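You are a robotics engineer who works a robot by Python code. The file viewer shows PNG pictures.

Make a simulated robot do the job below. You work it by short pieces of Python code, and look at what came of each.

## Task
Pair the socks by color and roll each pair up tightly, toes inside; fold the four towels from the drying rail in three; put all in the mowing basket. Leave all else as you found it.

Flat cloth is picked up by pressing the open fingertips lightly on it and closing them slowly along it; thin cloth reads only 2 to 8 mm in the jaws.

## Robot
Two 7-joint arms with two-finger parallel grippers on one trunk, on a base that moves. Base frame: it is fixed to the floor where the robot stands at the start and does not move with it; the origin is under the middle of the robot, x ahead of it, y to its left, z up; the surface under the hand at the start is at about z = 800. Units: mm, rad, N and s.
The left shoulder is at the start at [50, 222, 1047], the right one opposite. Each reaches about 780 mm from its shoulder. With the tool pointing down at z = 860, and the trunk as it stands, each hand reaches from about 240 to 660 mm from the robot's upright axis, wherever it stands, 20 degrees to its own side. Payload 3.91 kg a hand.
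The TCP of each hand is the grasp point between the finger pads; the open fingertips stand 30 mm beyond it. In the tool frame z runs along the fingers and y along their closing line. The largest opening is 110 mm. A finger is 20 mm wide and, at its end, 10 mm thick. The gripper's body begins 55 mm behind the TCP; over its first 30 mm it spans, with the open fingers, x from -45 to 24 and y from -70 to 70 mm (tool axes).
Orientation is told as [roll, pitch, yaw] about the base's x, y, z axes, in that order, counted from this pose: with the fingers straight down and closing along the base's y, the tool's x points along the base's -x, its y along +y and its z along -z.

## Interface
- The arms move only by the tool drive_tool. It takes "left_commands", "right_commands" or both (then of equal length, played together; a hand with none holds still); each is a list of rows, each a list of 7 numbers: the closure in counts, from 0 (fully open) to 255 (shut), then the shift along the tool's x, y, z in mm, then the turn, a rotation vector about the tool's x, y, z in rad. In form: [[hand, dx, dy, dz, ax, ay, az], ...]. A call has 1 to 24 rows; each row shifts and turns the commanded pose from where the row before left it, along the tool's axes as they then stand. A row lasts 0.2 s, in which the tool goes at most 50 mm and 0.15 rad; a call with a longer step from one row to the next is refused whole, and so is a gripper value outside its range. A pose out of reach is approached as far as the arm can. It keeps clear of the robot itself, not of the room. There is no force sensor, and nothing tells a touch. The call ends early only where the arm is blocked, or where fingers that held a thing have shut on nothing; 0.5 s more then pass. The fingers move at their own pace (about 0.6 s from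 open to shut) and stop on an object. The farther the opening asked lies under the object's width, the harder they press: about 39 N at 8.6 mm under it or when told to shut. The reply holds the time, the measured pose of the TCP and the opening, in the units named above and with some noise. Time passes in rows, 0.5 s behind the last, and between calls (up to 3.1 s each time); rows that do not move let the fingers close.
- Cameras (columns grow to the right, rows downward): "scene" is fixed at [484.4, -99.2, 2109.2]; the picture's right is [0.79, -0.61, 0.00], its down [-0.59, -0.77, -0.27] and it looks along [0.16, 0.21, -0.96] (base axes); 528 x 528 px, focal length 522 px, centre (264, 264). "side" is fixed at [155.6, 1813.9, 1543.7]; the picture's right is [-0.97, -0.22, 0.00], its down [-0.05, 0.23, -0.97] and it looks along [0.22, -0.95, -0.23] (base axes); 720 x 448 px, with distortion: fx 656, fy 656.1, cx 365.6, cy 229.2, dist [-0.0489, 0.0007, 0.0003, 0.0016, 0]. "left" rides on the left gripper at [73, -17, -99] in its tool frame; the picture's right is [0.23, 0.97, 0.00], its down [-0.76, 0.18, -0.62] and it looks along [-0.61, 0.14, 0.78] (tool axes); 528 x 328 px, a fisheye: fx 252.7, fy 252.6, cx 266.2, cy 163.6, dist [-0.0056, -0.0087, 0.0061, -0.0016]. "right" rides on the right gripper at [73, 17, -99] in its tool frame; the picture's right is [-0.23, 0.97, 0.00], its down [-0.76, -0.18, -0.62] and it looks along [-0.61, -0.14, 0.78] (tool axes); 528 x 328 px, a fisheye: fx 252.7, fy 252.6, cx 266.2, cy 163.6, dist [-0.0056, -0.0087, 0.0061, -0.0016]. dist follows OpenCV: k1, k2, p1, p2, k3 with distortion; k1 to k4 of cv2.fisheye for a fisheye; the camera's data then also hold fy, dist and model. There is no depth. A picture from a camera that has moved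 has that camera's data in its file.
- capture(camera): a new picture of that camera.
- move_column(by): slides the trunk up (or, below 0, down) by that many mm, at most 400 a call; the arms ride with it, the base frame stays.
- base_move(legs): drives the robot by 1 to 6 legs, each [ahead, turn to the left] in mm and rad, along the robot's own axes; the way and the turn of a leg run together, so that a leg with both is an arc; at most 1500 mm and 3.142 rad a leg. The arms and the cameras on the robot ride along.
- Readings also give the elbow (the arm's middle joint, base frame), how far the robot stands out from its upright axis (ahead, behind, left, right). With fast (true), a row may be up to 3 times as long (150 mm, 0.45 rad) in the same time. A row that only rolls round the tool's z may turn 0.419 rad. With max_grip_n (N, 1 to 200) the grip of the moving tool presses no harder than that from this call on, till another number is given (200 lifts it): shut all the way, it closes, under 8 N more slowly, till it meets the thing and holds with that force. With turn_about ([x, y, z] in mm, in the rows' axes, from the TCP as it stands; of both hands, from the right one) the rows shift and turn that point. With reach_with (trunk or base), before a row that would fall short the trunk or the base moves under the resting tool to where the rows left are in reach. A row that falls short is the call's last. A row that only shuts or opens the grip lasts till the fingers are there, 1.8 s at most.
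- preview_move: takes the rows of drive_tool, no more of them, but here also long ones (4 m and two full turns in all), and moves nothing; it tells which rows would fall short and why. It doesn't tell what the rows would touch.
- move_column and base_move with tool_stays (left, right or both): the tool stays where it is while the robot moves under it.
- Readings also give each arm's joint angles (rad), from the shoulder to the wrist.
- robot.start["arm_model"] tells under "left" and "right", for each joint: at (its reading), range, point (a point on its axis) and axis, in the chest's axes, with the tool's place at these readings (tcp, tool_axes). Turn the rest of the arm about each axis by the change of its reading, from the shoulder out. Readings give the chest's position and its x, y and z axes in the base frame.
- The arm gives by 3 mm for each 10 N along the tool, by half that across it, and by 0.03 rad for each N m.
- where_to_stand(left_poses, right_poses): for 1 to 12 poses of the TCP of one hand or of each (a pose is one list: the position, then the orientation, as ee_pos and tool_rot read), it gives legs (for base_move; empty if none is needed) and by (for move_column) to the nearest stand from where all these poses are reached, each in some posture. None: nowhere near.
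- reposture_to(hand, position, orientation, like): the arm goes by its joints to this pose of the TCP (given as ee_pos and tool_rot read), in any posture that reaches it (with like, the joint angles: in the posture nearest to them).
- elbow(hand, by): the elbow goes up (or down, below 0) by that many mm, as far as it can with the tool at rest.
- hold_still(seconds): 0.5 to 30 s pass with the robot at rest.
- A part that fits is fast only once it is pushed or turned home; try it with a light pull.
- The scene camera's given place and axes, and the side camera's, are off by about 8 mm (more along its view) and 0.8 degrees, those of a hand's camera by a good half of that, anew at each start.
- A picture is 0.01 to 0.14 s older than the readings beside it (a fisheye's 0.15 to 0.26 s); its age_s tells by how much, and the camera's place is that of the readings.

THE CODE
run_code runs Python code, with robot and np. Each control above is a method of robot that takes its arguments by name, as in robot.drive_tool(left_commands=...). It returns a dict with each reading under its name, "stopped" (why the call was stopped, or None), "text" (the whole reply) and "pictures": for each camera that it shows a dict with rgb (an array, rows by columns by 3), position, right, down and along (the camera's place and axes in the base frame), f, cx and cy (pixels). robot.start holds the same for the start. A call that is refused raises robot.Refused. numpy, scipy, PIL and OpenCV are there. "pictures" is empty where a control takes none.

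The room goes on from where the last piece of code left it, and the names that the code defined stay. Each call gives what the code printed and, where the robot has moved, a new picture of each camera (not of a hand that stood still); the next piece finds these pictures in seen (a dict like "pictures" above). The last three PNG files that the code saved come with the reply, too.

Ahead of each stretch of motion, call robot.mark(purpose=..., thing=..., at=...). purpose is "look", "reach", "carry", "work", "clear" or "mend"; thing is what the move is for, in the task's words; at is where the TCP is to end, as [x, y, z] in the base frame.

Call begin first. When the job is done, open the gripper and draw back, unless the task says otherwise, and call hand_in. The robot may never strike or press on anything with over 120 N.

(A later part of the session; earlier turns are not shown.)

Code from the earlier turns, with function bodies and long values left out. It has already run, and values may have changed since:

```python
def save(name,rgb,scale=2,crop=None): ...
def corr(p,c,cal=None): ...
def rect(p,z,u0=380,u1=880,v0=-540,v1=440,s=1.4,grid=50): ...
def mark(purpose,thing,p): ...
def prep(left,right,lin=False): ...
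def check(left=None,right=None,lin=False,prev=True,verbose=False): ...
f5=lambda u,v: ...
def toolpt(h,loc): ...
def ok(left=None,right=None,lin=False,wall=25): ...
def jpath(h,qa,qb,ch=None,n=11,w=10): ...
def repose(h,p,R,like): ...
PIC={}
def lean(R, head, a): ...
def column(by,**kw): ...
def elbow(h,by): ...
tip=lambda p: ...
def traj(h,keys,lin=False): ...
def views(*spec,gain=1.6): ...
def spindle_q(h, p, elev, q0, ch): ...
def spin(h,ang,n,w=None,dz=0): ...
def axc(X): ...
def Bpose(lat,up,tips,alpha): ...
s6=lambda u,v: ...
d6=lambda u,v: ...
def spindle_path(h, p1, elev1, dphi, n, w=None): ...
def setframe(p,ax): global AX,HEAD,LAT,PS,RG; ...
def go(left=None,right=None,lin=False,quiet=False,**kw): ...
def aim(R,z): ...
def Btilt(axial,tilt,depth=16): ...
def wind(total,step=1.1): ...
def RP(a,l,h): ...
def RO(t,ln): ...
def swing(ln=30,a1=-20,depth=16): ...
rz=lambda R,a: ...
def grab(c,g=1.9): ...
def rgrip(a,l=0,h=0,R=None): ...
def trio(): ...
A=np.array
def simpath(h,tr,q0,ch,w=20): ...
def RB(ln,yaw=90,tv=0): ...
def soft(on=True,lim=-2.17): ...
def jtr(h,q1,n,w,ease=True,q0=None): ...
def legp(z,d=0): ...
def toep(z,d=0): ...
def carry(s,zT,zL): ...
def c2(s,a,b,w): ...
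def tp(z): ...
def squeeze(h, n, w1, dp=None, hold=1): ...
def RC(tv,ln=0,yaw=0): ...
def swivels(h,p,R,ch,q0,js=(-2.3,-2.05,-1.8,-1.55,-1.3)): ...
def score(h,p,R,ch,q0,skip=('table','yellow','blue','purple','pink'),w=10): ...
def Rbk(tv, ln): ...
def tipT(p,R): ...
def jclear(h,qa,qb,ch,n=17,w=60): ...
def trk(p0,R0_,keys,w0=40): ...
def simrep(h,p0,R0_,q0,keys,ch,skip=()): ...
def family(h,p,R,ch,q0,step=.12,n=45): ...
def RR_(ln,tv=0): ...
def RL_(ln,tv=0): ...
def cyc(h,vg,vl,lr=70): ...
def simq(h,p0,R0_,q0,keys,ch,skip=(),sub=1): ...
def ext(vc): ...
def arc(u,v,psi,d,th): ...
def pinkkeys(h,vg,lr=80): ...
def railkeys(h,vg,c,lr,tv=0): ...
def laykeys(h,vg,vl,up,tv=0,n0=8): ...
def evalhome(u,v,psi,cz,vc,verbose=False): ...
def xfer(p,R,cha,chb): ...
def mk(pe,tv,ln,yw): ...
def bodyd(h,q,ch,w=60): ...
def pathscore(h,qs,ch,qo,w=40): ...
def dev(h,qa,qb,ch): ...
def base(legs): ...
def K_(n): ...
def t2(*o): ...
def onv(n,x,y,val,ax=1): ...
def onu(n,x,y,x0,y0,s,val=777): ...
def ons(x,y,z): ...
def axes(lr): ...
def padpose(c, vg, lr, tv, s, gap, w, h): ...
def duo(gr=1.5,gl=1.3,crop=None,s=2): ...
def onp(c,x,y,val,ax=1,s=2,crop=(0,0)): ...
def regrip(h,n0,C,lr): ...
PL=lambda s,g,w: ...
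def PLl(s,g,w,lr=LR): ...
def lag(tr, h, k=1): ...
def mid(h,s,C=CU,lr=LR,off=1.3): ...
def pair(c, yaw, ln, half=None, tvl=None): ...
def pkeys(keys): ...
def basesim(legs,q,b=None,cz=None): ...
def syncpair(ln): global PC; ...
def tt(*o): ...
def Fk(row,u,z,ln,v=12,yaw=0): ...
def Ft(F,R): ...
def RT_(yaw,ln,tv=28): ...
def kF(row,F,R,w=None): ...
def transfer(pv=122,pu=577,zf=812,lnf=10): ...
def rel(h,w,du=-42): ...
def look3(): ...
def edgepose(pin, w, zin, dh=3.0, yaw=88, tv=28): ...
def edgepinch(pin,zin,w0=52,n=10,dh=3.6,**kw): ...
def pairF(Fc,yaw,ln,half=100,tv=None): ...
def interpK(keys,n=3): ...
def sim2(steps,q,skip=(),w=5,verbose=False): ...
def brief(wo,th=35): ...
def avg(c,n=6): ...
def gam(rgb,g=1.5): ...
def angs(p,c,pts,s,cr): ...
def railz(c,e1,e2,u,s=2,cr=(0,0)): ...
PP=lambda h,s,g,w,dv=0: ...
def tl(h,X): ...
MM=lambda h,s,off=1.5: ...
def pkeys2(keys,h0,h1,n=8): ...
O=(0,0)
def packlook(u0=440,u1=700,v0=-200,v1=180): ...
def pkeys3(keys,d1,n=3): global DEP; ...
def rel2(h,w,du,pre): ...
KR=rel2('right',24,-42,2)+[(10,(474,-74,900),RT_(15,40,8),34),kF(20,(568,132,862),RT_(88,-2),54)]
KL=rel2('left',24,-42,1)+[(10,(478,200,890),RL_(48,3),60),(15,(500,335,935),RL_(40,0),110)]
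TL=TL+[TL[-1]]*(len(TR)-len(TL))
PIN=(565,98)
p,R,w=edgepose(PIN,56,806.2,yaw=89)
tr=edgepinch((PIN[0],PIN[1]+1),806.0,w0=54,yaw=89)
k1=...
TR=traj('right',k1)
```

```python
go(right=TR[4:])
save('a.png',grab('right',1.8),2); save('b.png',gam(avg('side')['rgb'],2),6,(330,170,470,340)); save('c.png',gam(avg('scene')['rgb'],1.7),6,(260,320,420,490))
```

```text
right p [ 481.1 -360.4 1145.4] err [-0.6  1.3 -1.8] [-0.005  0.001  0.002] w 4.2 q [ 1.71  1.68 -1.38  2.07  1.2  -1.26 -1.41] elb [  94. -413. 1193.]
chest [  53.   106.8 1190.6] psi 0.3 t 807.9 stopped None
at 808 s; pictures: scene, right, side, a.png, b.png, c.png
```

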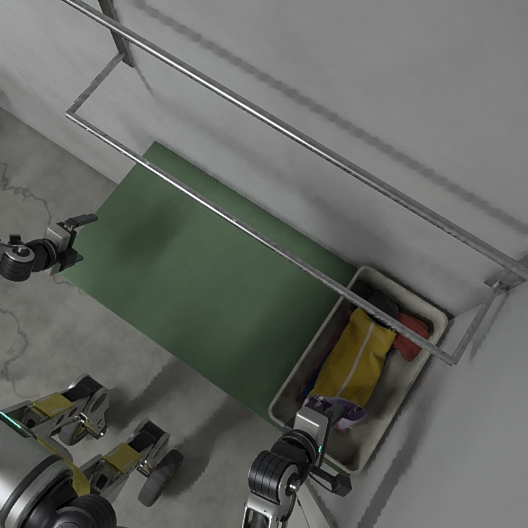

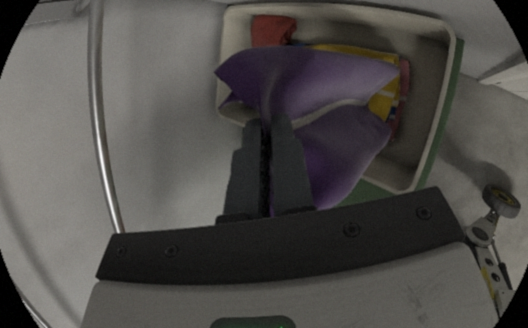

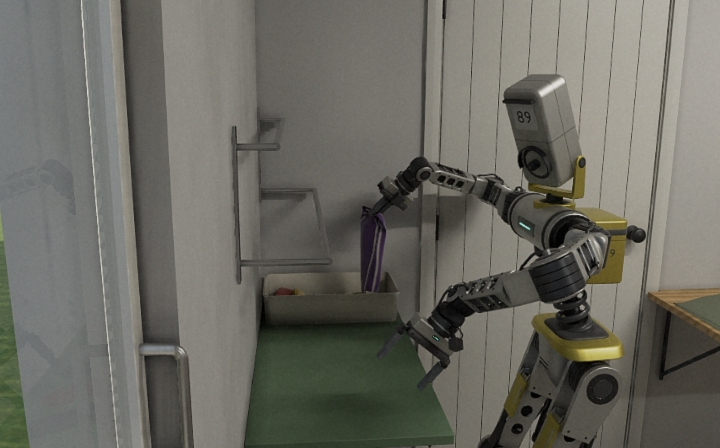

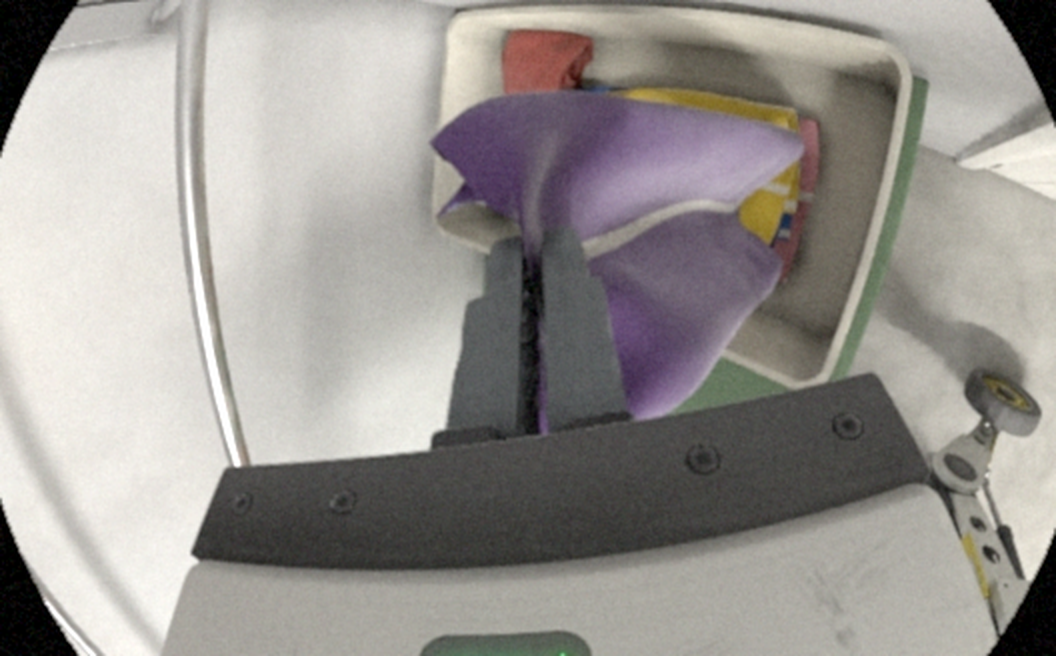

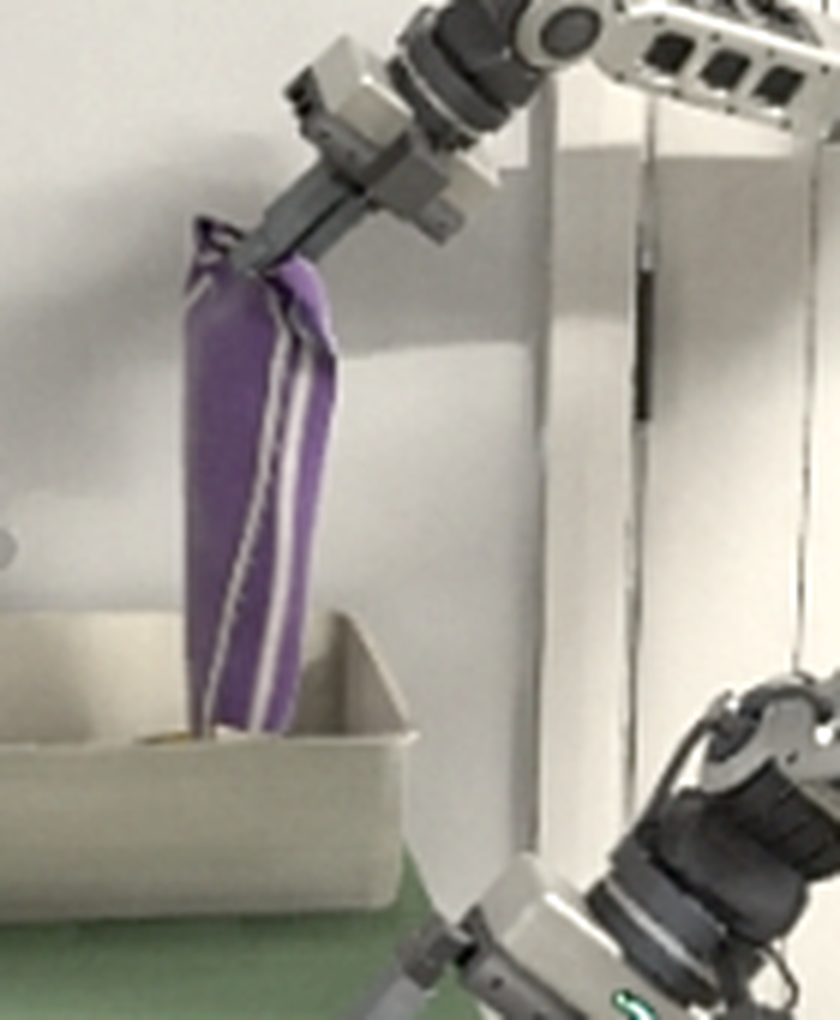

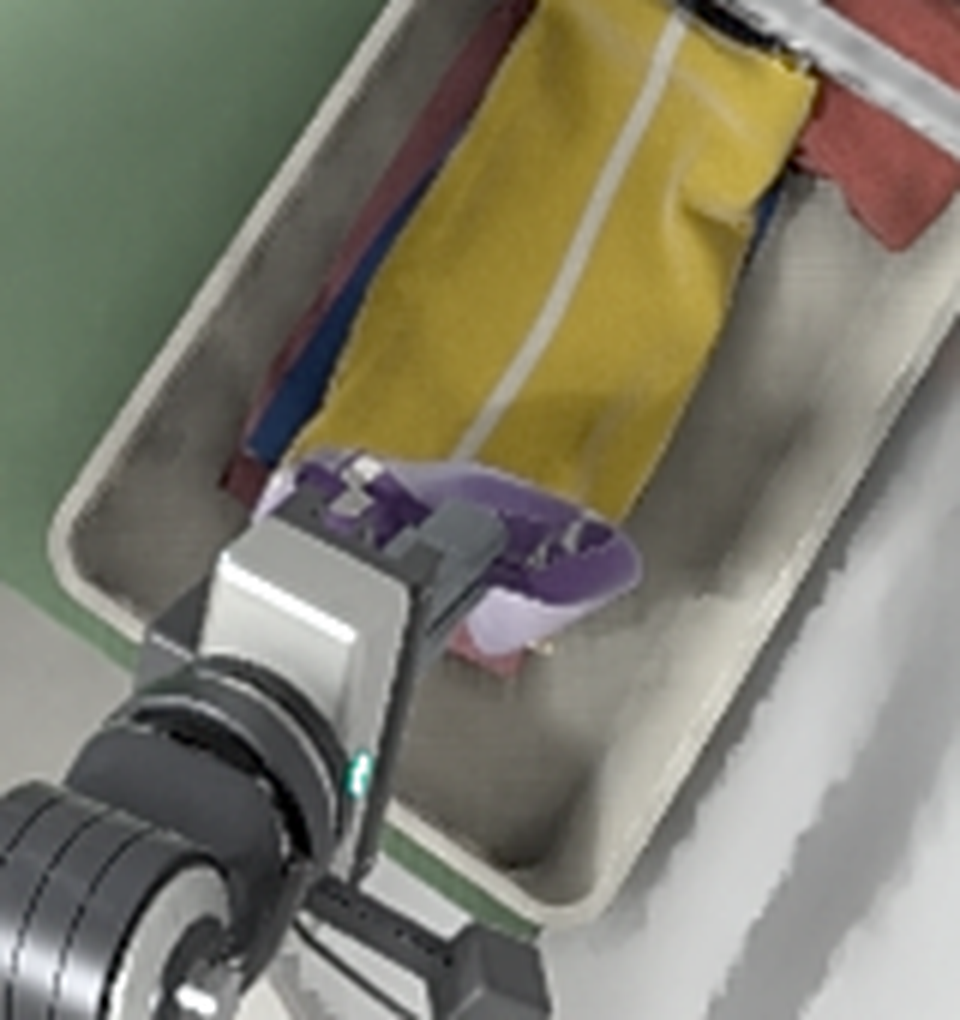

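```python
avg('right',8); avg('scene',10); avg('side',8)
for z in (860,872): print(z,[onp('right',x,y,z,2) for x,y in((803,148),(738,208),(778,265))])
print('yellow tail',[onp('right',x,y,822,2) for x,y in((797,112),(797,185))],'pink',[onp('right',x,y,808,2) for x,y in((818,122),(812,200),(788,280))])
print('scene R corner',tt(('right',803,148,2,O),('scene',490,652,6,(260,320))))
print('side',[onp('side',x,y,v,1,6,(330,170)) for x,y,v in((190,735,-368),(295,735,-320),(208,735,-330),(258,735,-320))])
save('a.png',gam(PIC['right']['rgb'],1.9),6,(270,20,450,220)); save('b.png',gam(PIC['side']['rgb'],2),11,(345,195,410,305))
```

```text
860 [array([ 488.9, -416.6,  860. ]), array([ 528.7, -358.9,  860. ]), array([ 486.6, -327.2,  860. ])]
872 [array([ 486.3, -416.5,  872. ]), array([ 524.8, -360.7,  872. ]), array([ 484.1, -330. ,  872. ])]
yellow tail [array([ 507.8, -444.2,  822. ]), array([ 495.7, -386.5,  822. ])] pink [array([ 492.1, -441.4,  808. ]), array([ 483.3, -377.4,  808. ]), array([ 485.5, -305.9,  808. ])]
scene R corner (array([ 489.7, -417.5,  859.3]), [1.1, 1.1])
side [array([ 527.5, -368. ,  866.1]), array([ 476.4, -320. ,  880.6]), array([ 521.9, -330. ,  878.5]), array([ 496.2, -320. ,  881.1])]
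at 808 s; pictures: a.png, b.png
```

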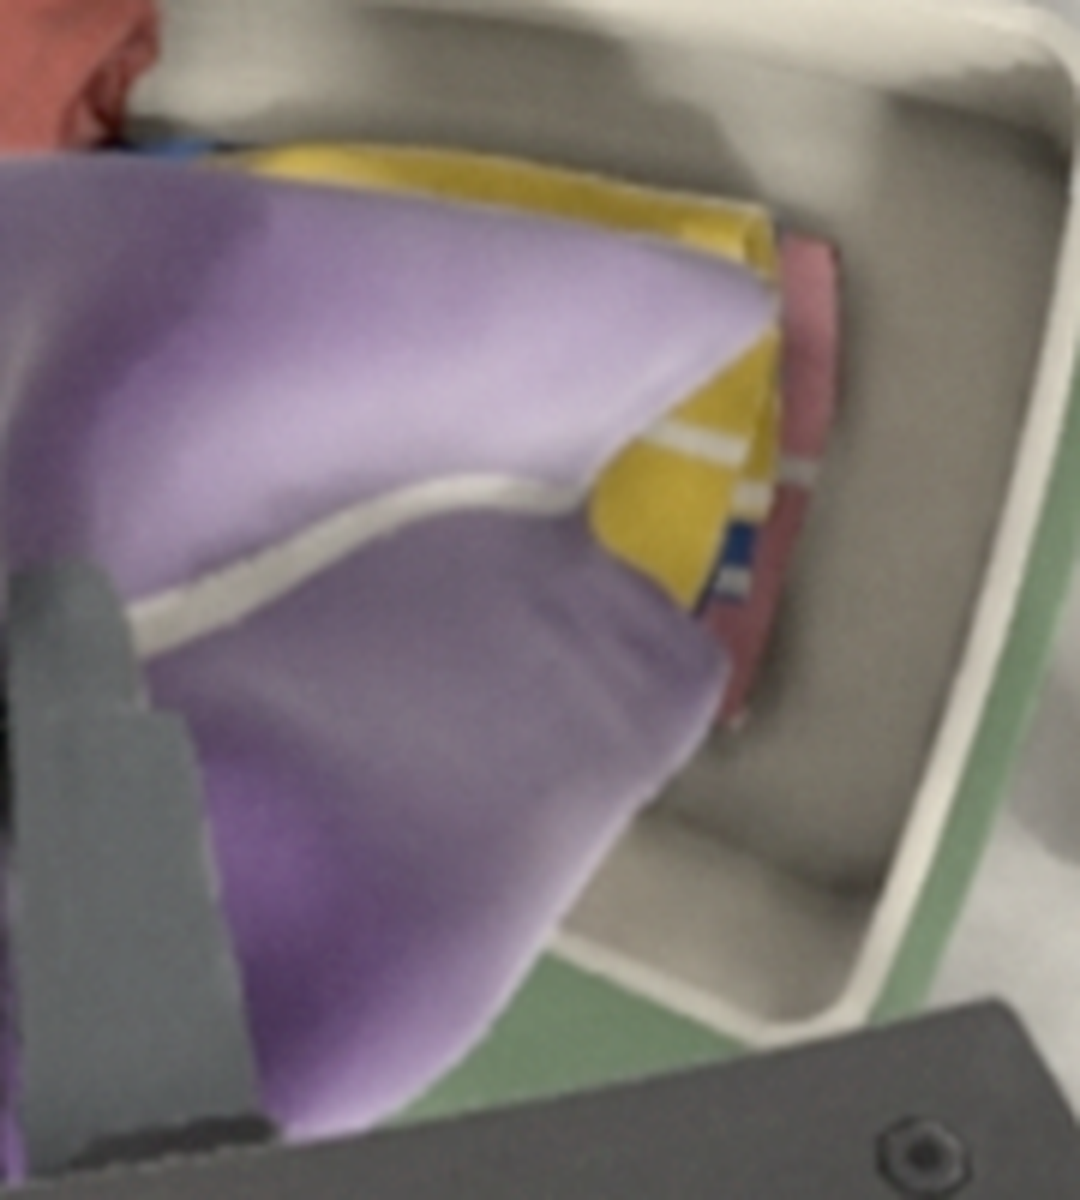

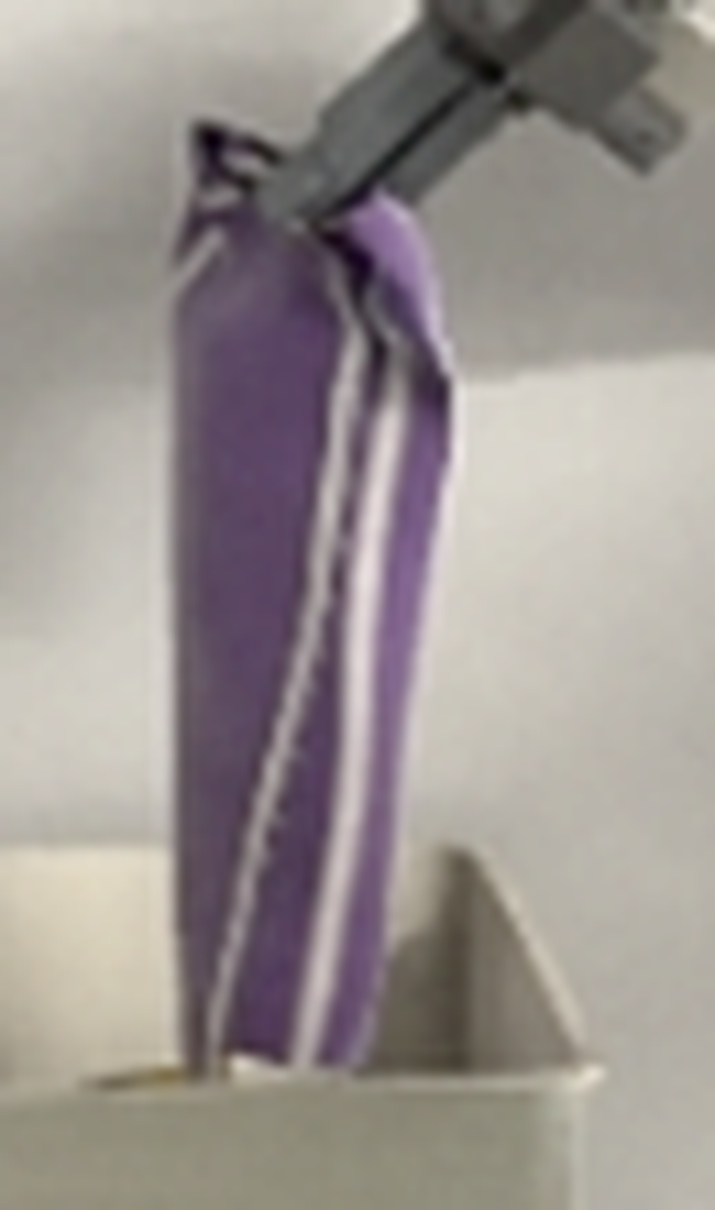

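```python
k=[kF(3,(474,-368,1114),RT_(25,40)),kF(5,(463,-368,1102),RT_(26,41)),kF(7,(470,-368,1089),RT_(26,41)),kF(9,(492,-368,1067),RT_(26,40)),kF(13,(546,-369,1013),RT_(23,37)),kF(16,(594,-370,966),RT_(16,34))]
ok(right=k,wall=15); go(right=k)
save('a.png',grab('right',1.9),2); save('c.png',gam(avg('scene')['rgb'],1.7),6,(260,320,420,490))
```

```text
right n 16 step 26 mm 0.044 rad ikerr 0.0 marg 0.30 q [ 1.5   1.33 -1.7   1.74  0.82 -0.99 -1.  ] elb [ 195. -399. 1182.] {}
arm-arm 504
every row is in reach
right p [ 575.8 -360.4  986.4] err [-0.1  0.1 -1.6] [-0.01  -0.007  0.001] w 4.2 q [ 1.52  1.33 -1.73  1.75  0.8  -0.98 -0.98] elb [ 195. -399. 1183.]
chest [  52.8  106.8 1190.7] psi 0.3 t 812.2 stopped None
at 812 s; pictures: scene, right, side, a.png, c.png
```

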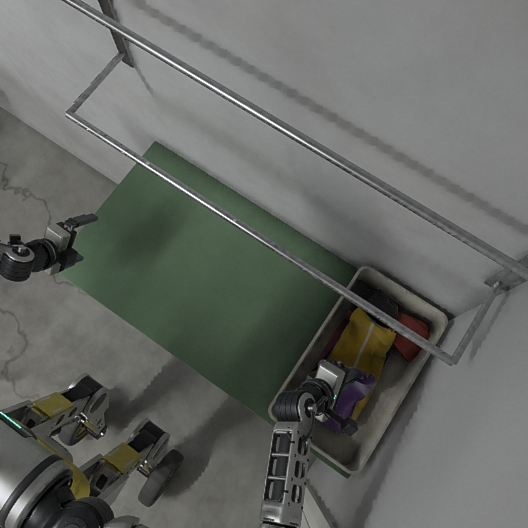

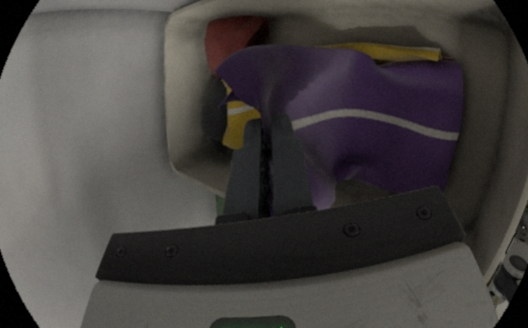

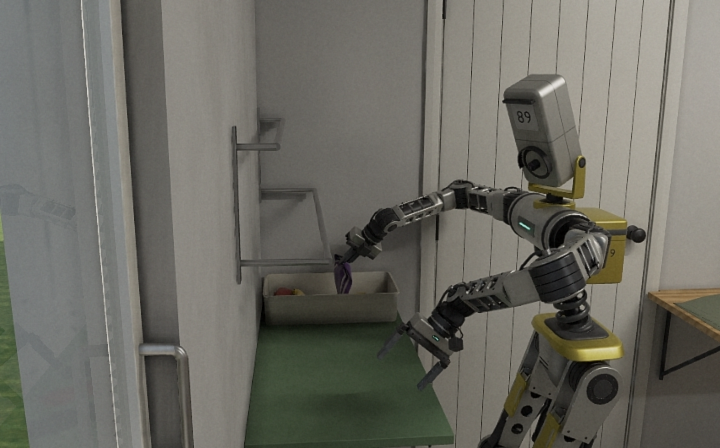

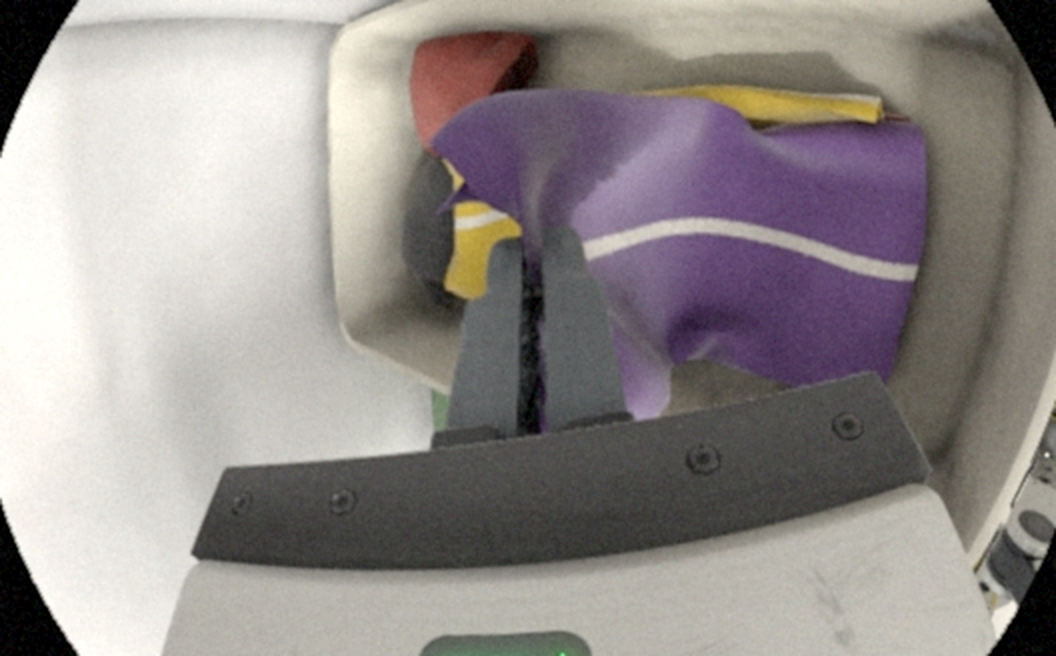

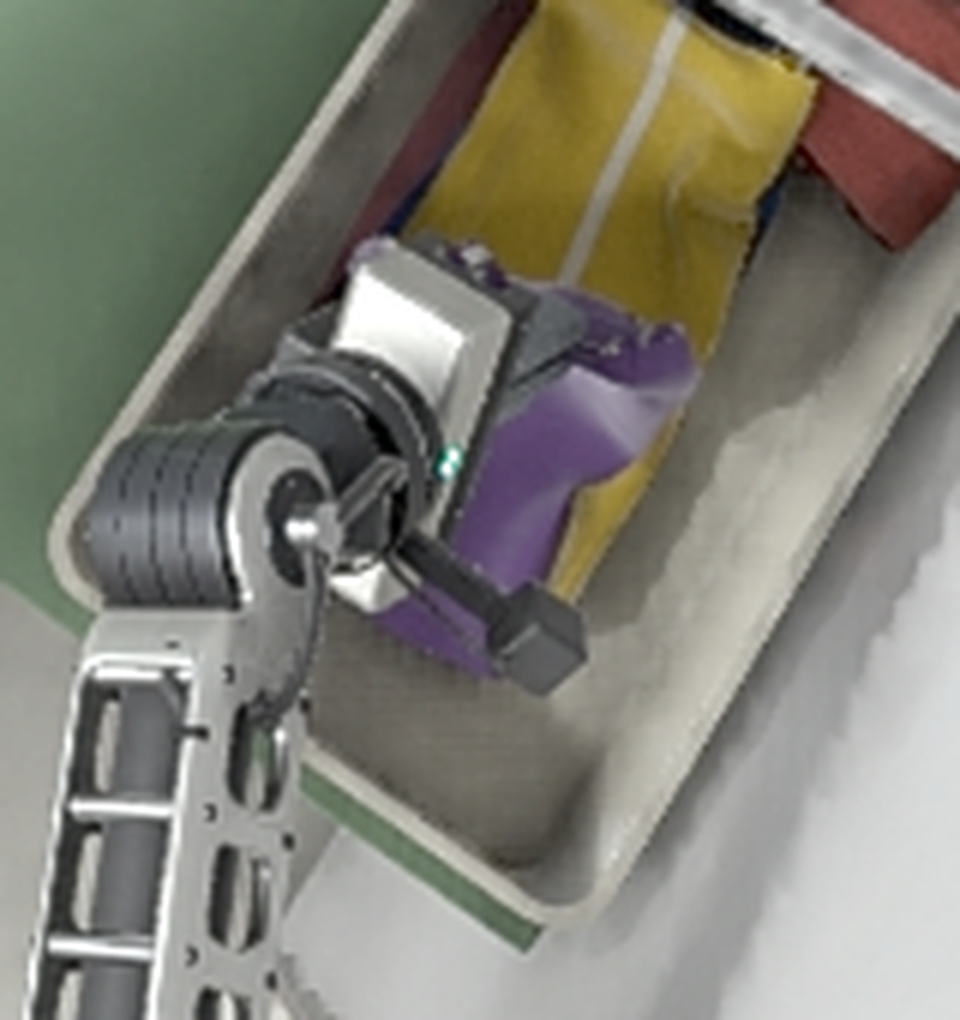

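```python
avg('right',8)
print('tail',[onp('right',x,y,820,2) for x,y in((924,130),(917,272),(893,375))],'stripe',[onp('right',x,y,828,2) for x,y in((860,266),(780,238))],'edges',[onp('right',x,y,835,2) for x,y in((760,130),(800,385),(700,362))])
save('a.png',np.clip(rect(corr(PIC['right'],'right'),825,410,850,-510,-250,2.6,50)*1.6,0,255).astype(np.uint8),1)
```

```text
tail [array([ 482.3, -434.4,  820. ]), array([ 477.5, -367.3,  820. ]), array([ 477.7, -314.3,  820. ])] stripe [array([ 507. , -364.9,  828. ]), array([ 549.3, -370.3,  828. ])] edges [array([ 562.6, -421.6,  835. ]), array([ 524.5, -301.2,  835. ]), array([ 581.1, -297.9,  835. ])]
at 812 s; pictures: a.png
```

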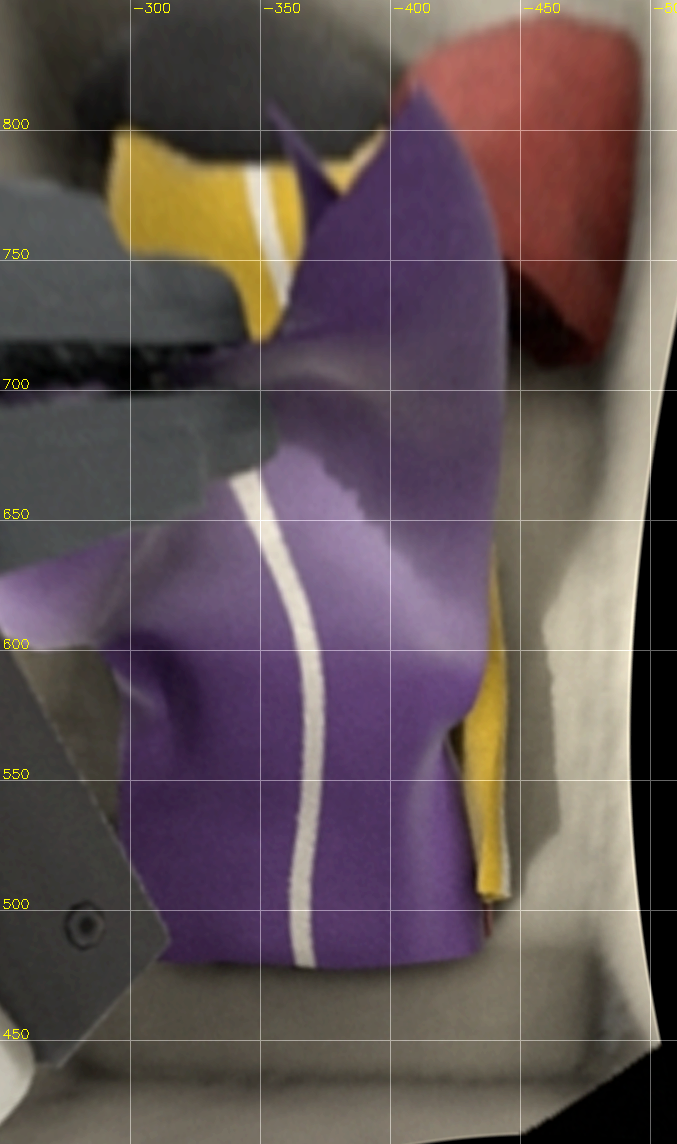

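```python
k=[kF(4,(652,-370,917),RT_(9,31,27),0),kF(8,(695,-369,874),RT_(4,30,23),0),kF(10,(710,-368,860),RT_(2,32,20),0)]
ok(right=k,wall=15); go(right=k)
save('a.png',grab('right',1.9),2); save('c.png',gam(avg('scene',10)['rgb'],1.8),6,(270,290,430,470))
```

```text
right n 10 step 22 mm 0.031 rad ikerr 0.0 marg 0.82 q [ 1.32  0.76 -1.71  0.86  1.07 -0.77 -1.08] elb [ 326. -305. 1132.] {'basket': (28, 10)}
arm-arm 454
every row is in reach
right p [ 695.9 -358.4  883.1] err [ 1.1 -0.2 -0.8] [-0.006 -0.004 -0.002] w 4.2 q [ 1.33  0.76 -1.73  0.86  1.07 -0.76 -1.06] elb [ 327. -305. 1134.]
chest [  53.2  106.9 1191.2] psi 0.3 t 814.7 stopped None
at 815 s; pictures: scene, right, side, a.png, c.png
```

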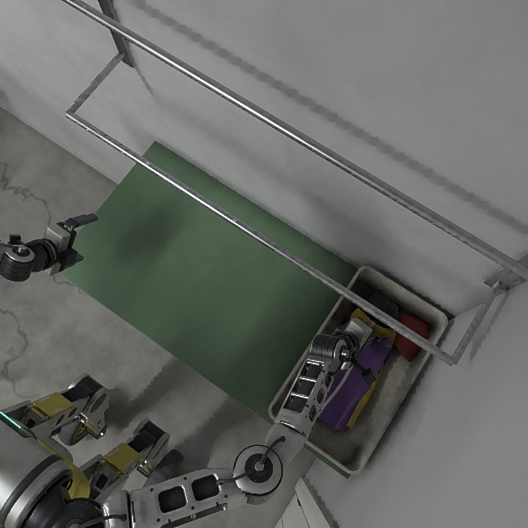

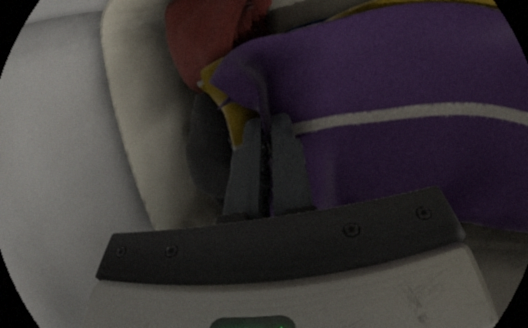

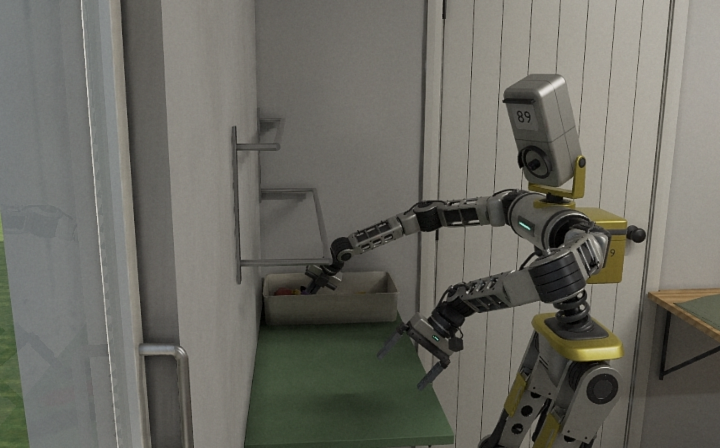

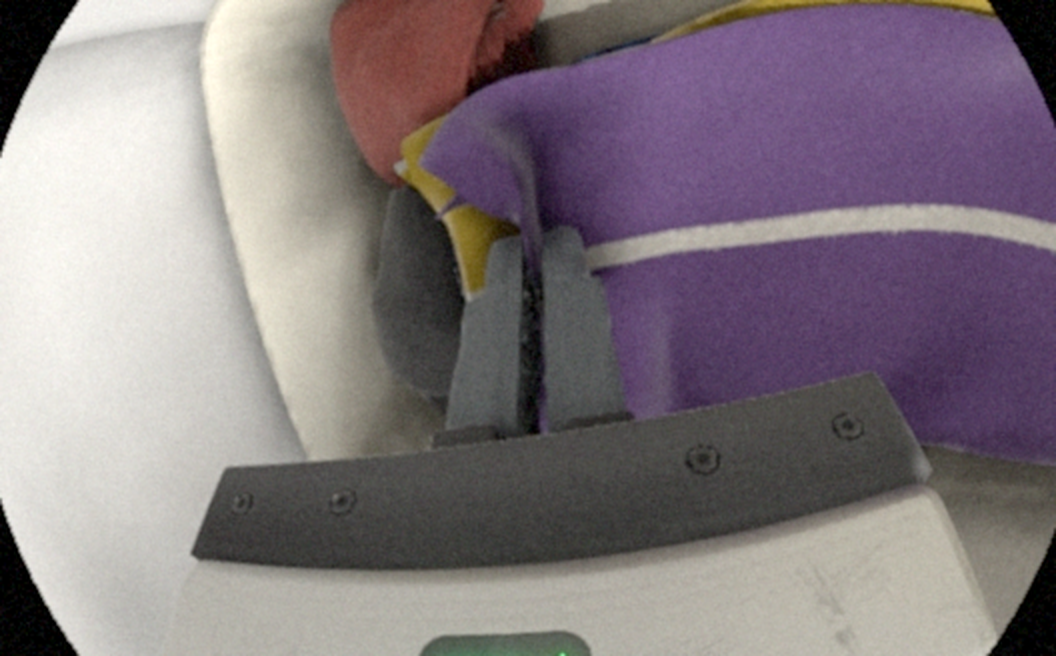

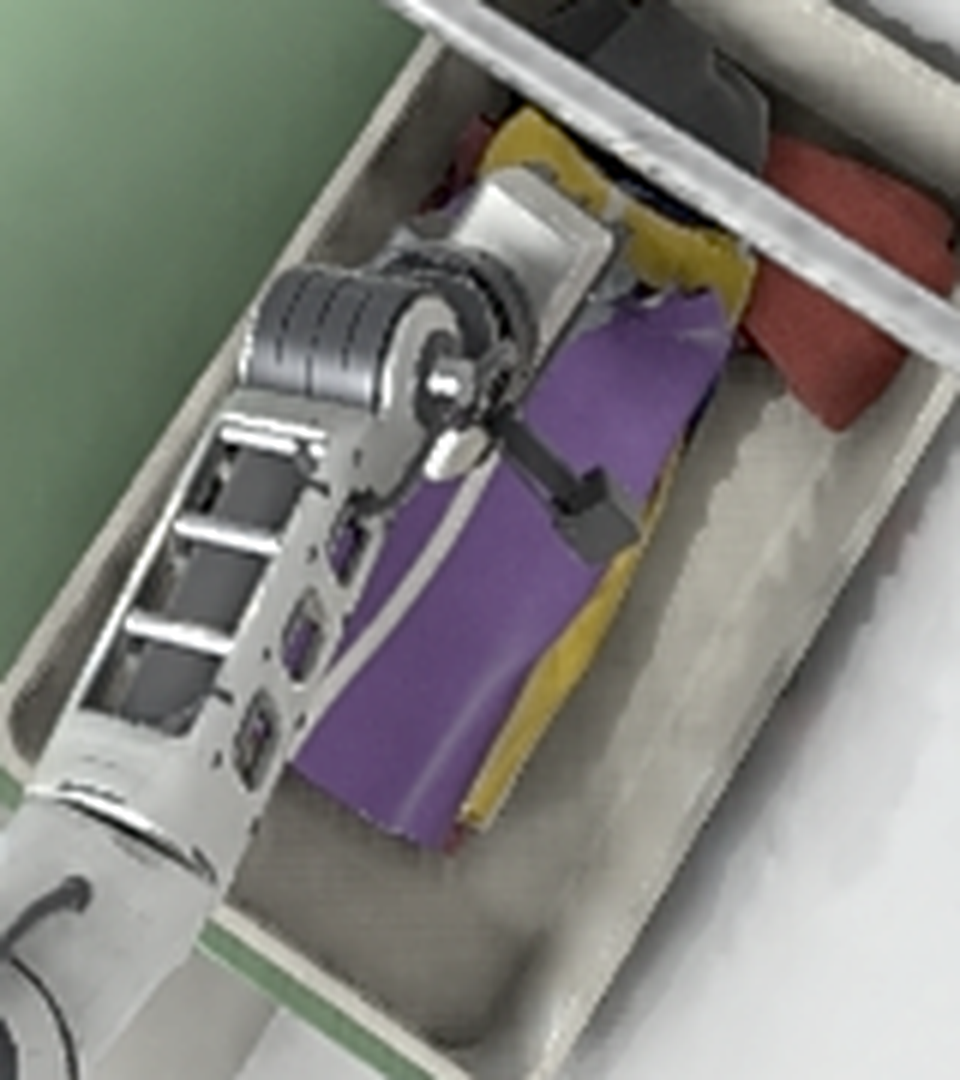

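```python
k=[kF(1,(713,-368,861),RT_(2,34,19),0),kF(3,(718,-368,864),RT_(1,38,17),16),kF(5,(732,-368,870),RT_(0,42,15),27),kF(7,(748,-368,883),RT_(0,44,15),28),kF(9,(737,-365,917),RT_(0,44,14),28)]
tr=traj('right',k); ok(right=tr,wall=15)
mark('clear','purple towel',k[-1][1]); go(right=tr)
save('a.png',grab('right',1.9),2); save('c.png',gam(avg('scene',10)['rgb'],1.8),6,(270,290,430,470))
```

```text
right n 9 step 18 mm 0.039 rad ikerr 0.0 marg 0.76 q [ 1.38  0.86 -1.68  0.97  1.03 -0.63 -0.99] elb [ 311. -326. 1149.] {'basket': (29, 1)}
arm-arm 453
every row is in reach
right p [ 716.8 -357.8  937.5] err [ 0.1 -0.  -0.4] [-0.008 -0.001  0.001] w 27.4 q [ 1.39  0.85 -1.71  0.97  1.03 -0.62 -0.98] elb [ 312. -325. 1151.]
chest [  52.7  106.8 1191. ] psi 0.3 t 817.1 stopped None
at 817 s; pictures: scene, right, side, a.png, c.png
```

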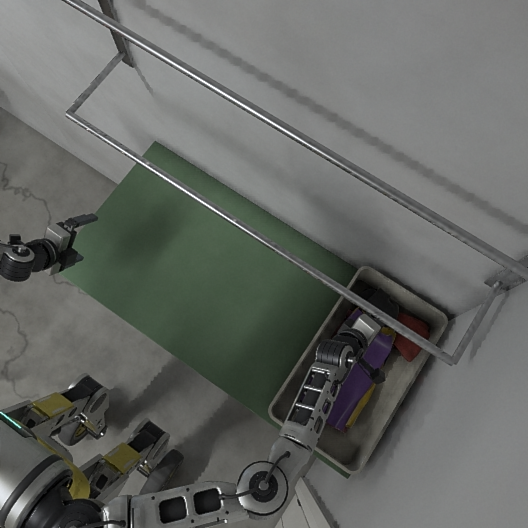

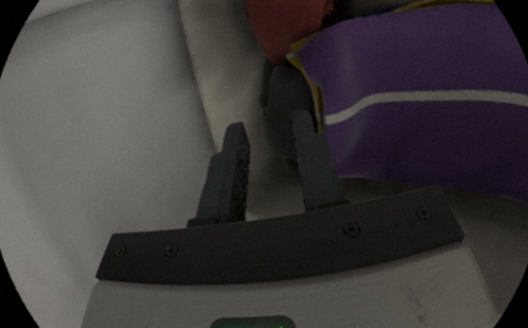

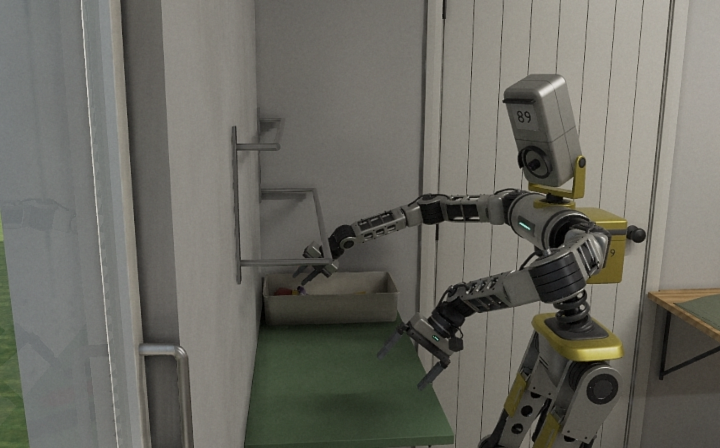

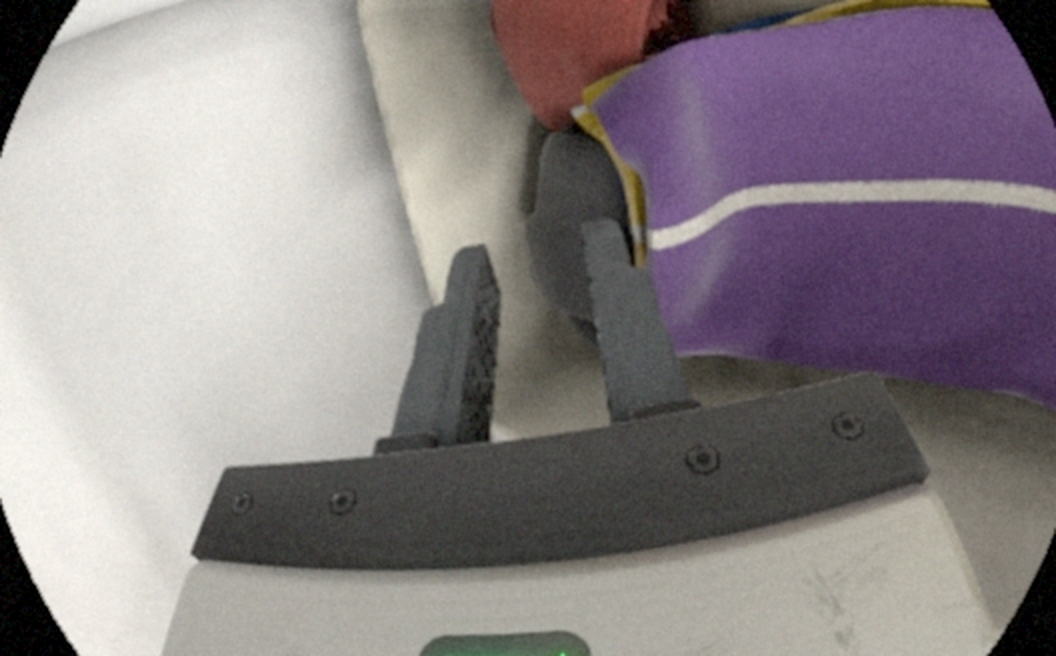

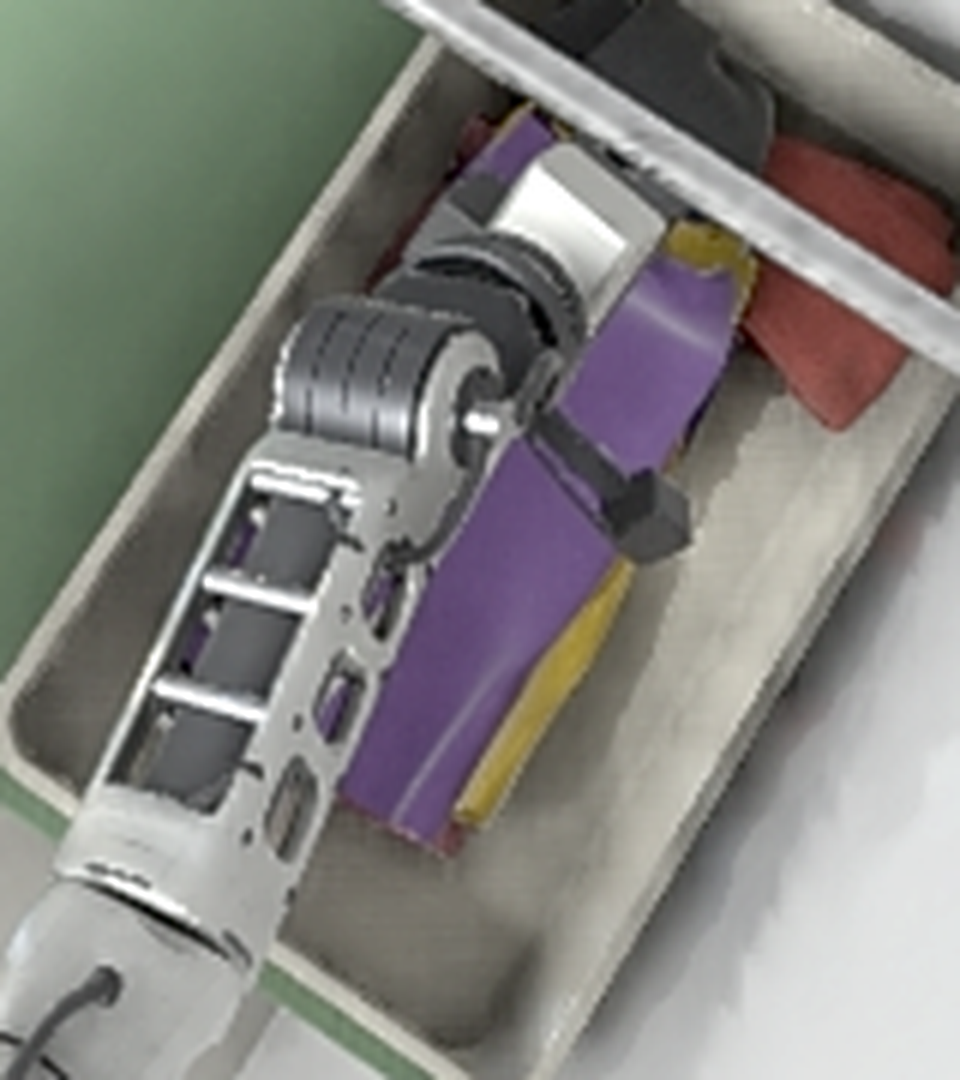

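```python
k=[kF(4,(670,-352,975),RT_(0,45,14),50),kF(8,(590,-325,1040),RT_(0,42,16),100),kF(14,(520,-165,1040),RT_(0,36,6),110)]
tr=traj('right',k); ok(right=tr,wall=15)
mark('clear','mowing basket',k[-1][1]); go(right=tr[:7],quiet=True)
save('a.png',gam(avg('right',8)['rgb'],1.9),2)
go(right=tr[7:])
p=avg('scene',12)
save('b.png',np.clip(rect(corr(p,'scene'),830,410,860,-510,-240,2.6,50)*1.3,0,255).astype(np.uint8),1); save('c.png',gam(p['rgb'],1.8),5,(260,255,460,485))
```

```text
right n 14 step 34 mm 0.034 rad ikerr 0.0 marg 0.27 q [ 1.69  1.19 -1.61  2.25  1.05 -1.4  -0.43] elb [ 233. -383. 1206.] {}
arm-arm 395
every row is in reach
right p [ 501.9 -161.2 1060.7] err [-0.6  0.7 -3.4] [-0.005 -0.006  0.003] w 108.3 q [ 1.67  1.19 -1.6   2.25  1.03 -1.4  -0.43] elb [ 234. -383. 1203.]
chest [  53.   106.6 1190.8] psi 0.3 t 820.9 stopped None
at 821 s; pictures: scene, right, side, a.png, b.png, c.png
```

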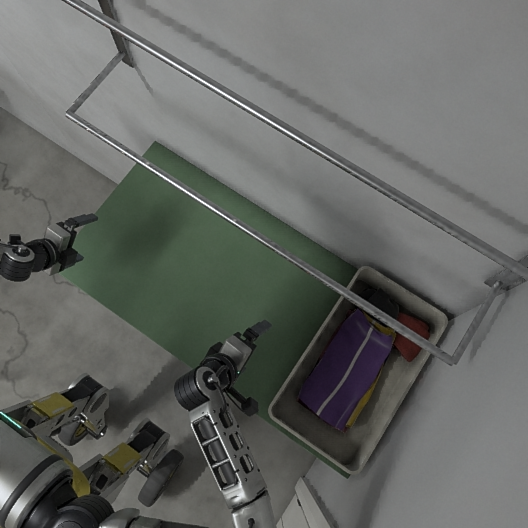

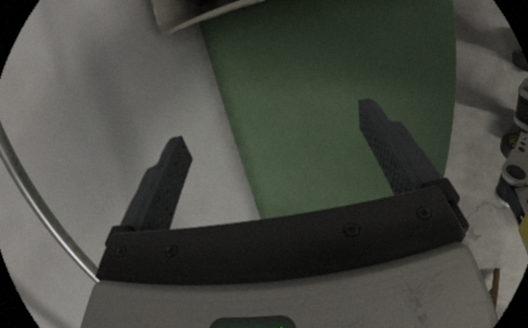

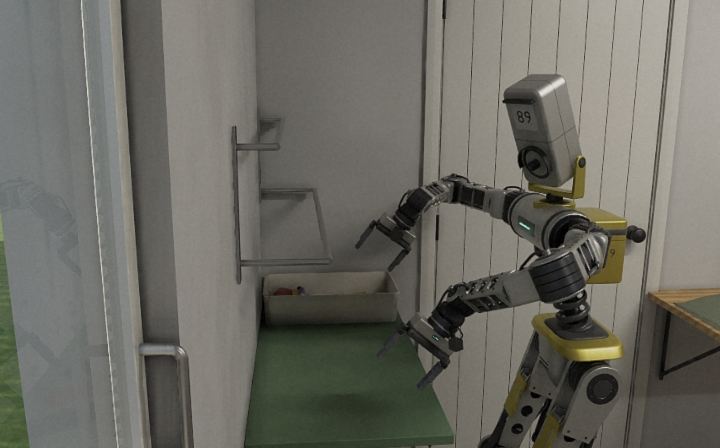

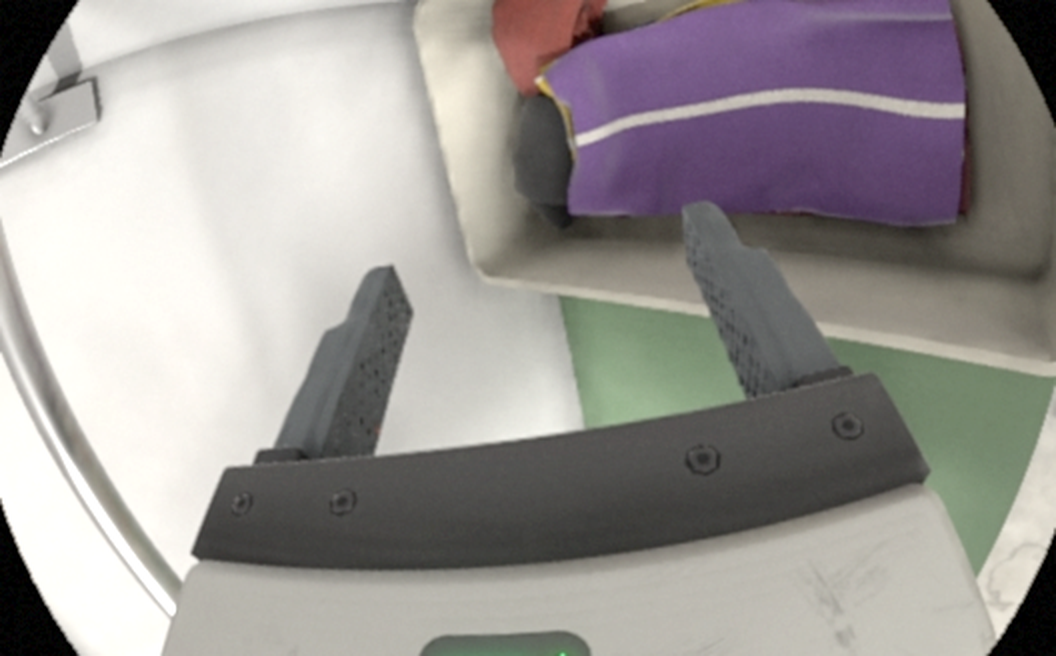

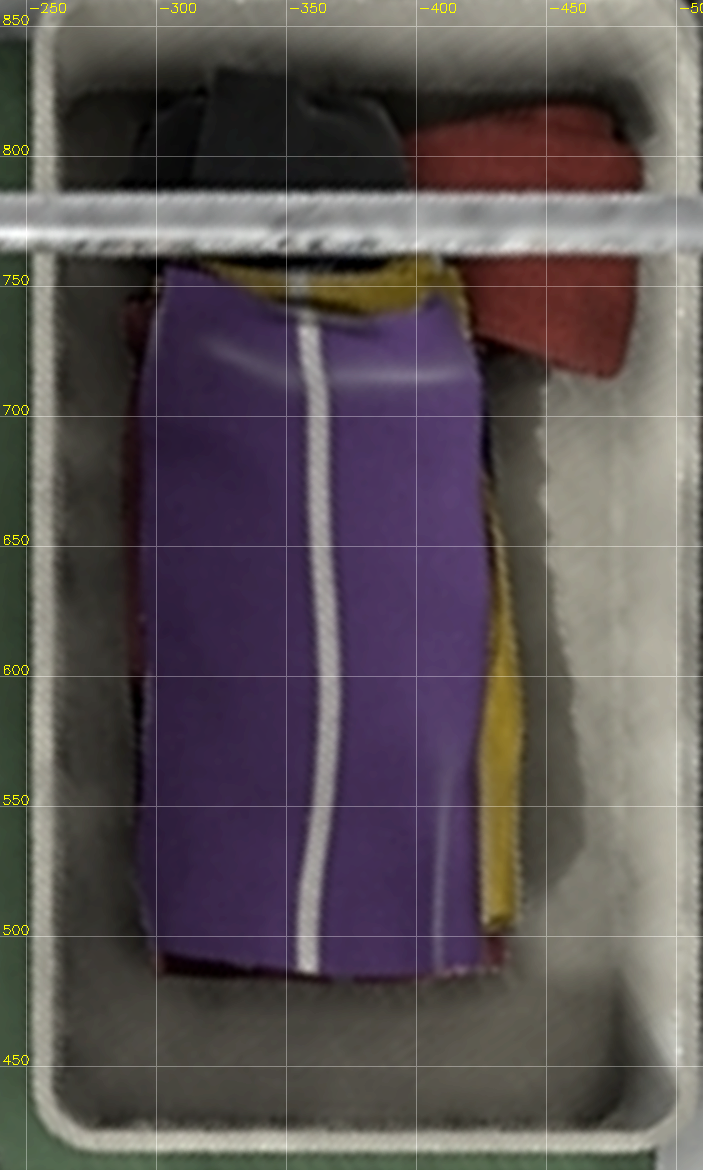

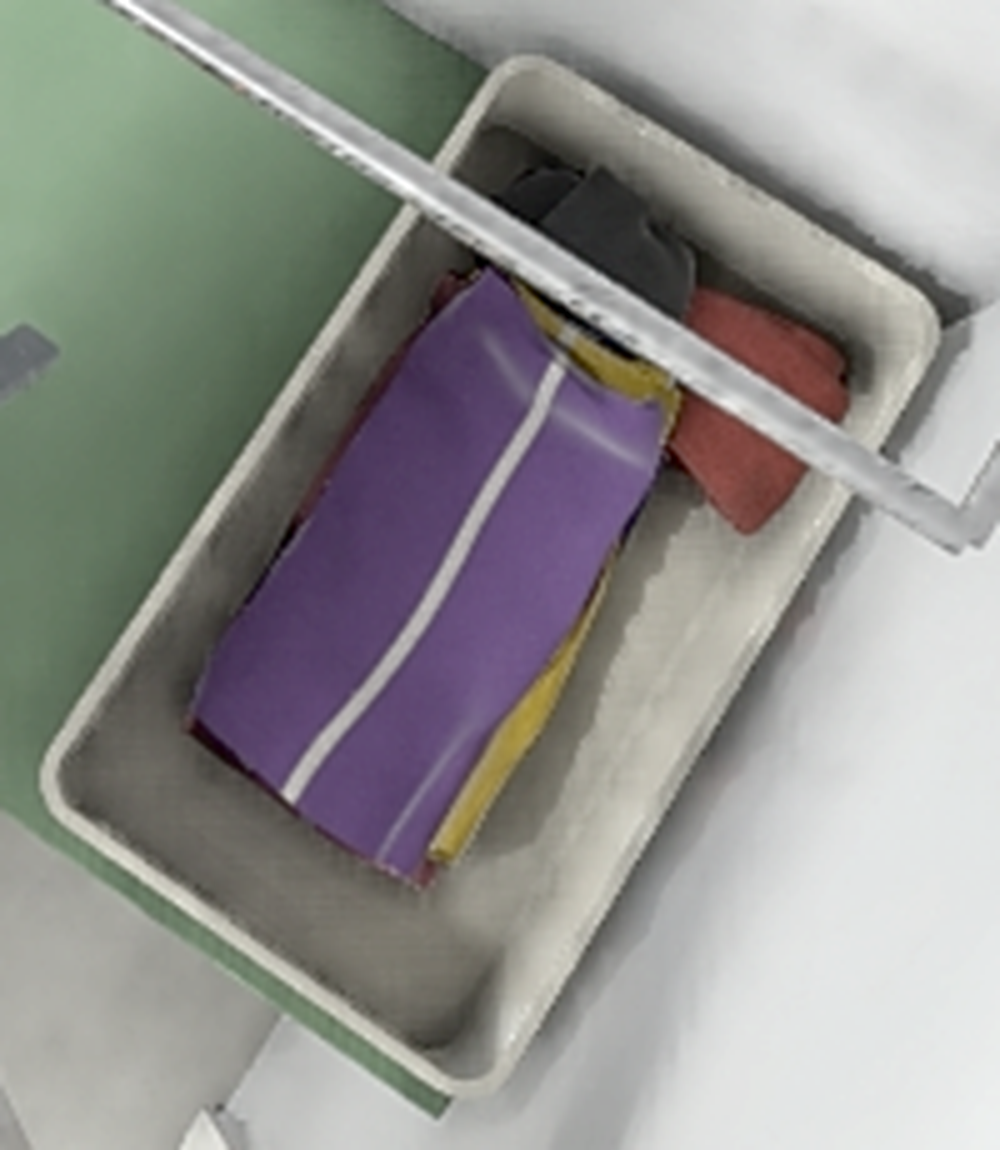

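```python
s0=robot.start['pictures']
a=avg('scene',8)['rgb']; b=avg('side',8)['rgb']
save('a.png',gam(np.hstack([s0['scene']['rgb'],a]),1.4),1.4)
save('b.png',gam(np.vstack([s0['side']['rgb'],b]),1.4),1.4)
save('c.png',gam(np.vstack([s0['side']['rgb'][250:345,245:425],b[250:345,245:425]]),1.8),6)
```

```text
at 821 s; pictures: a.png, b.png, c.png
```

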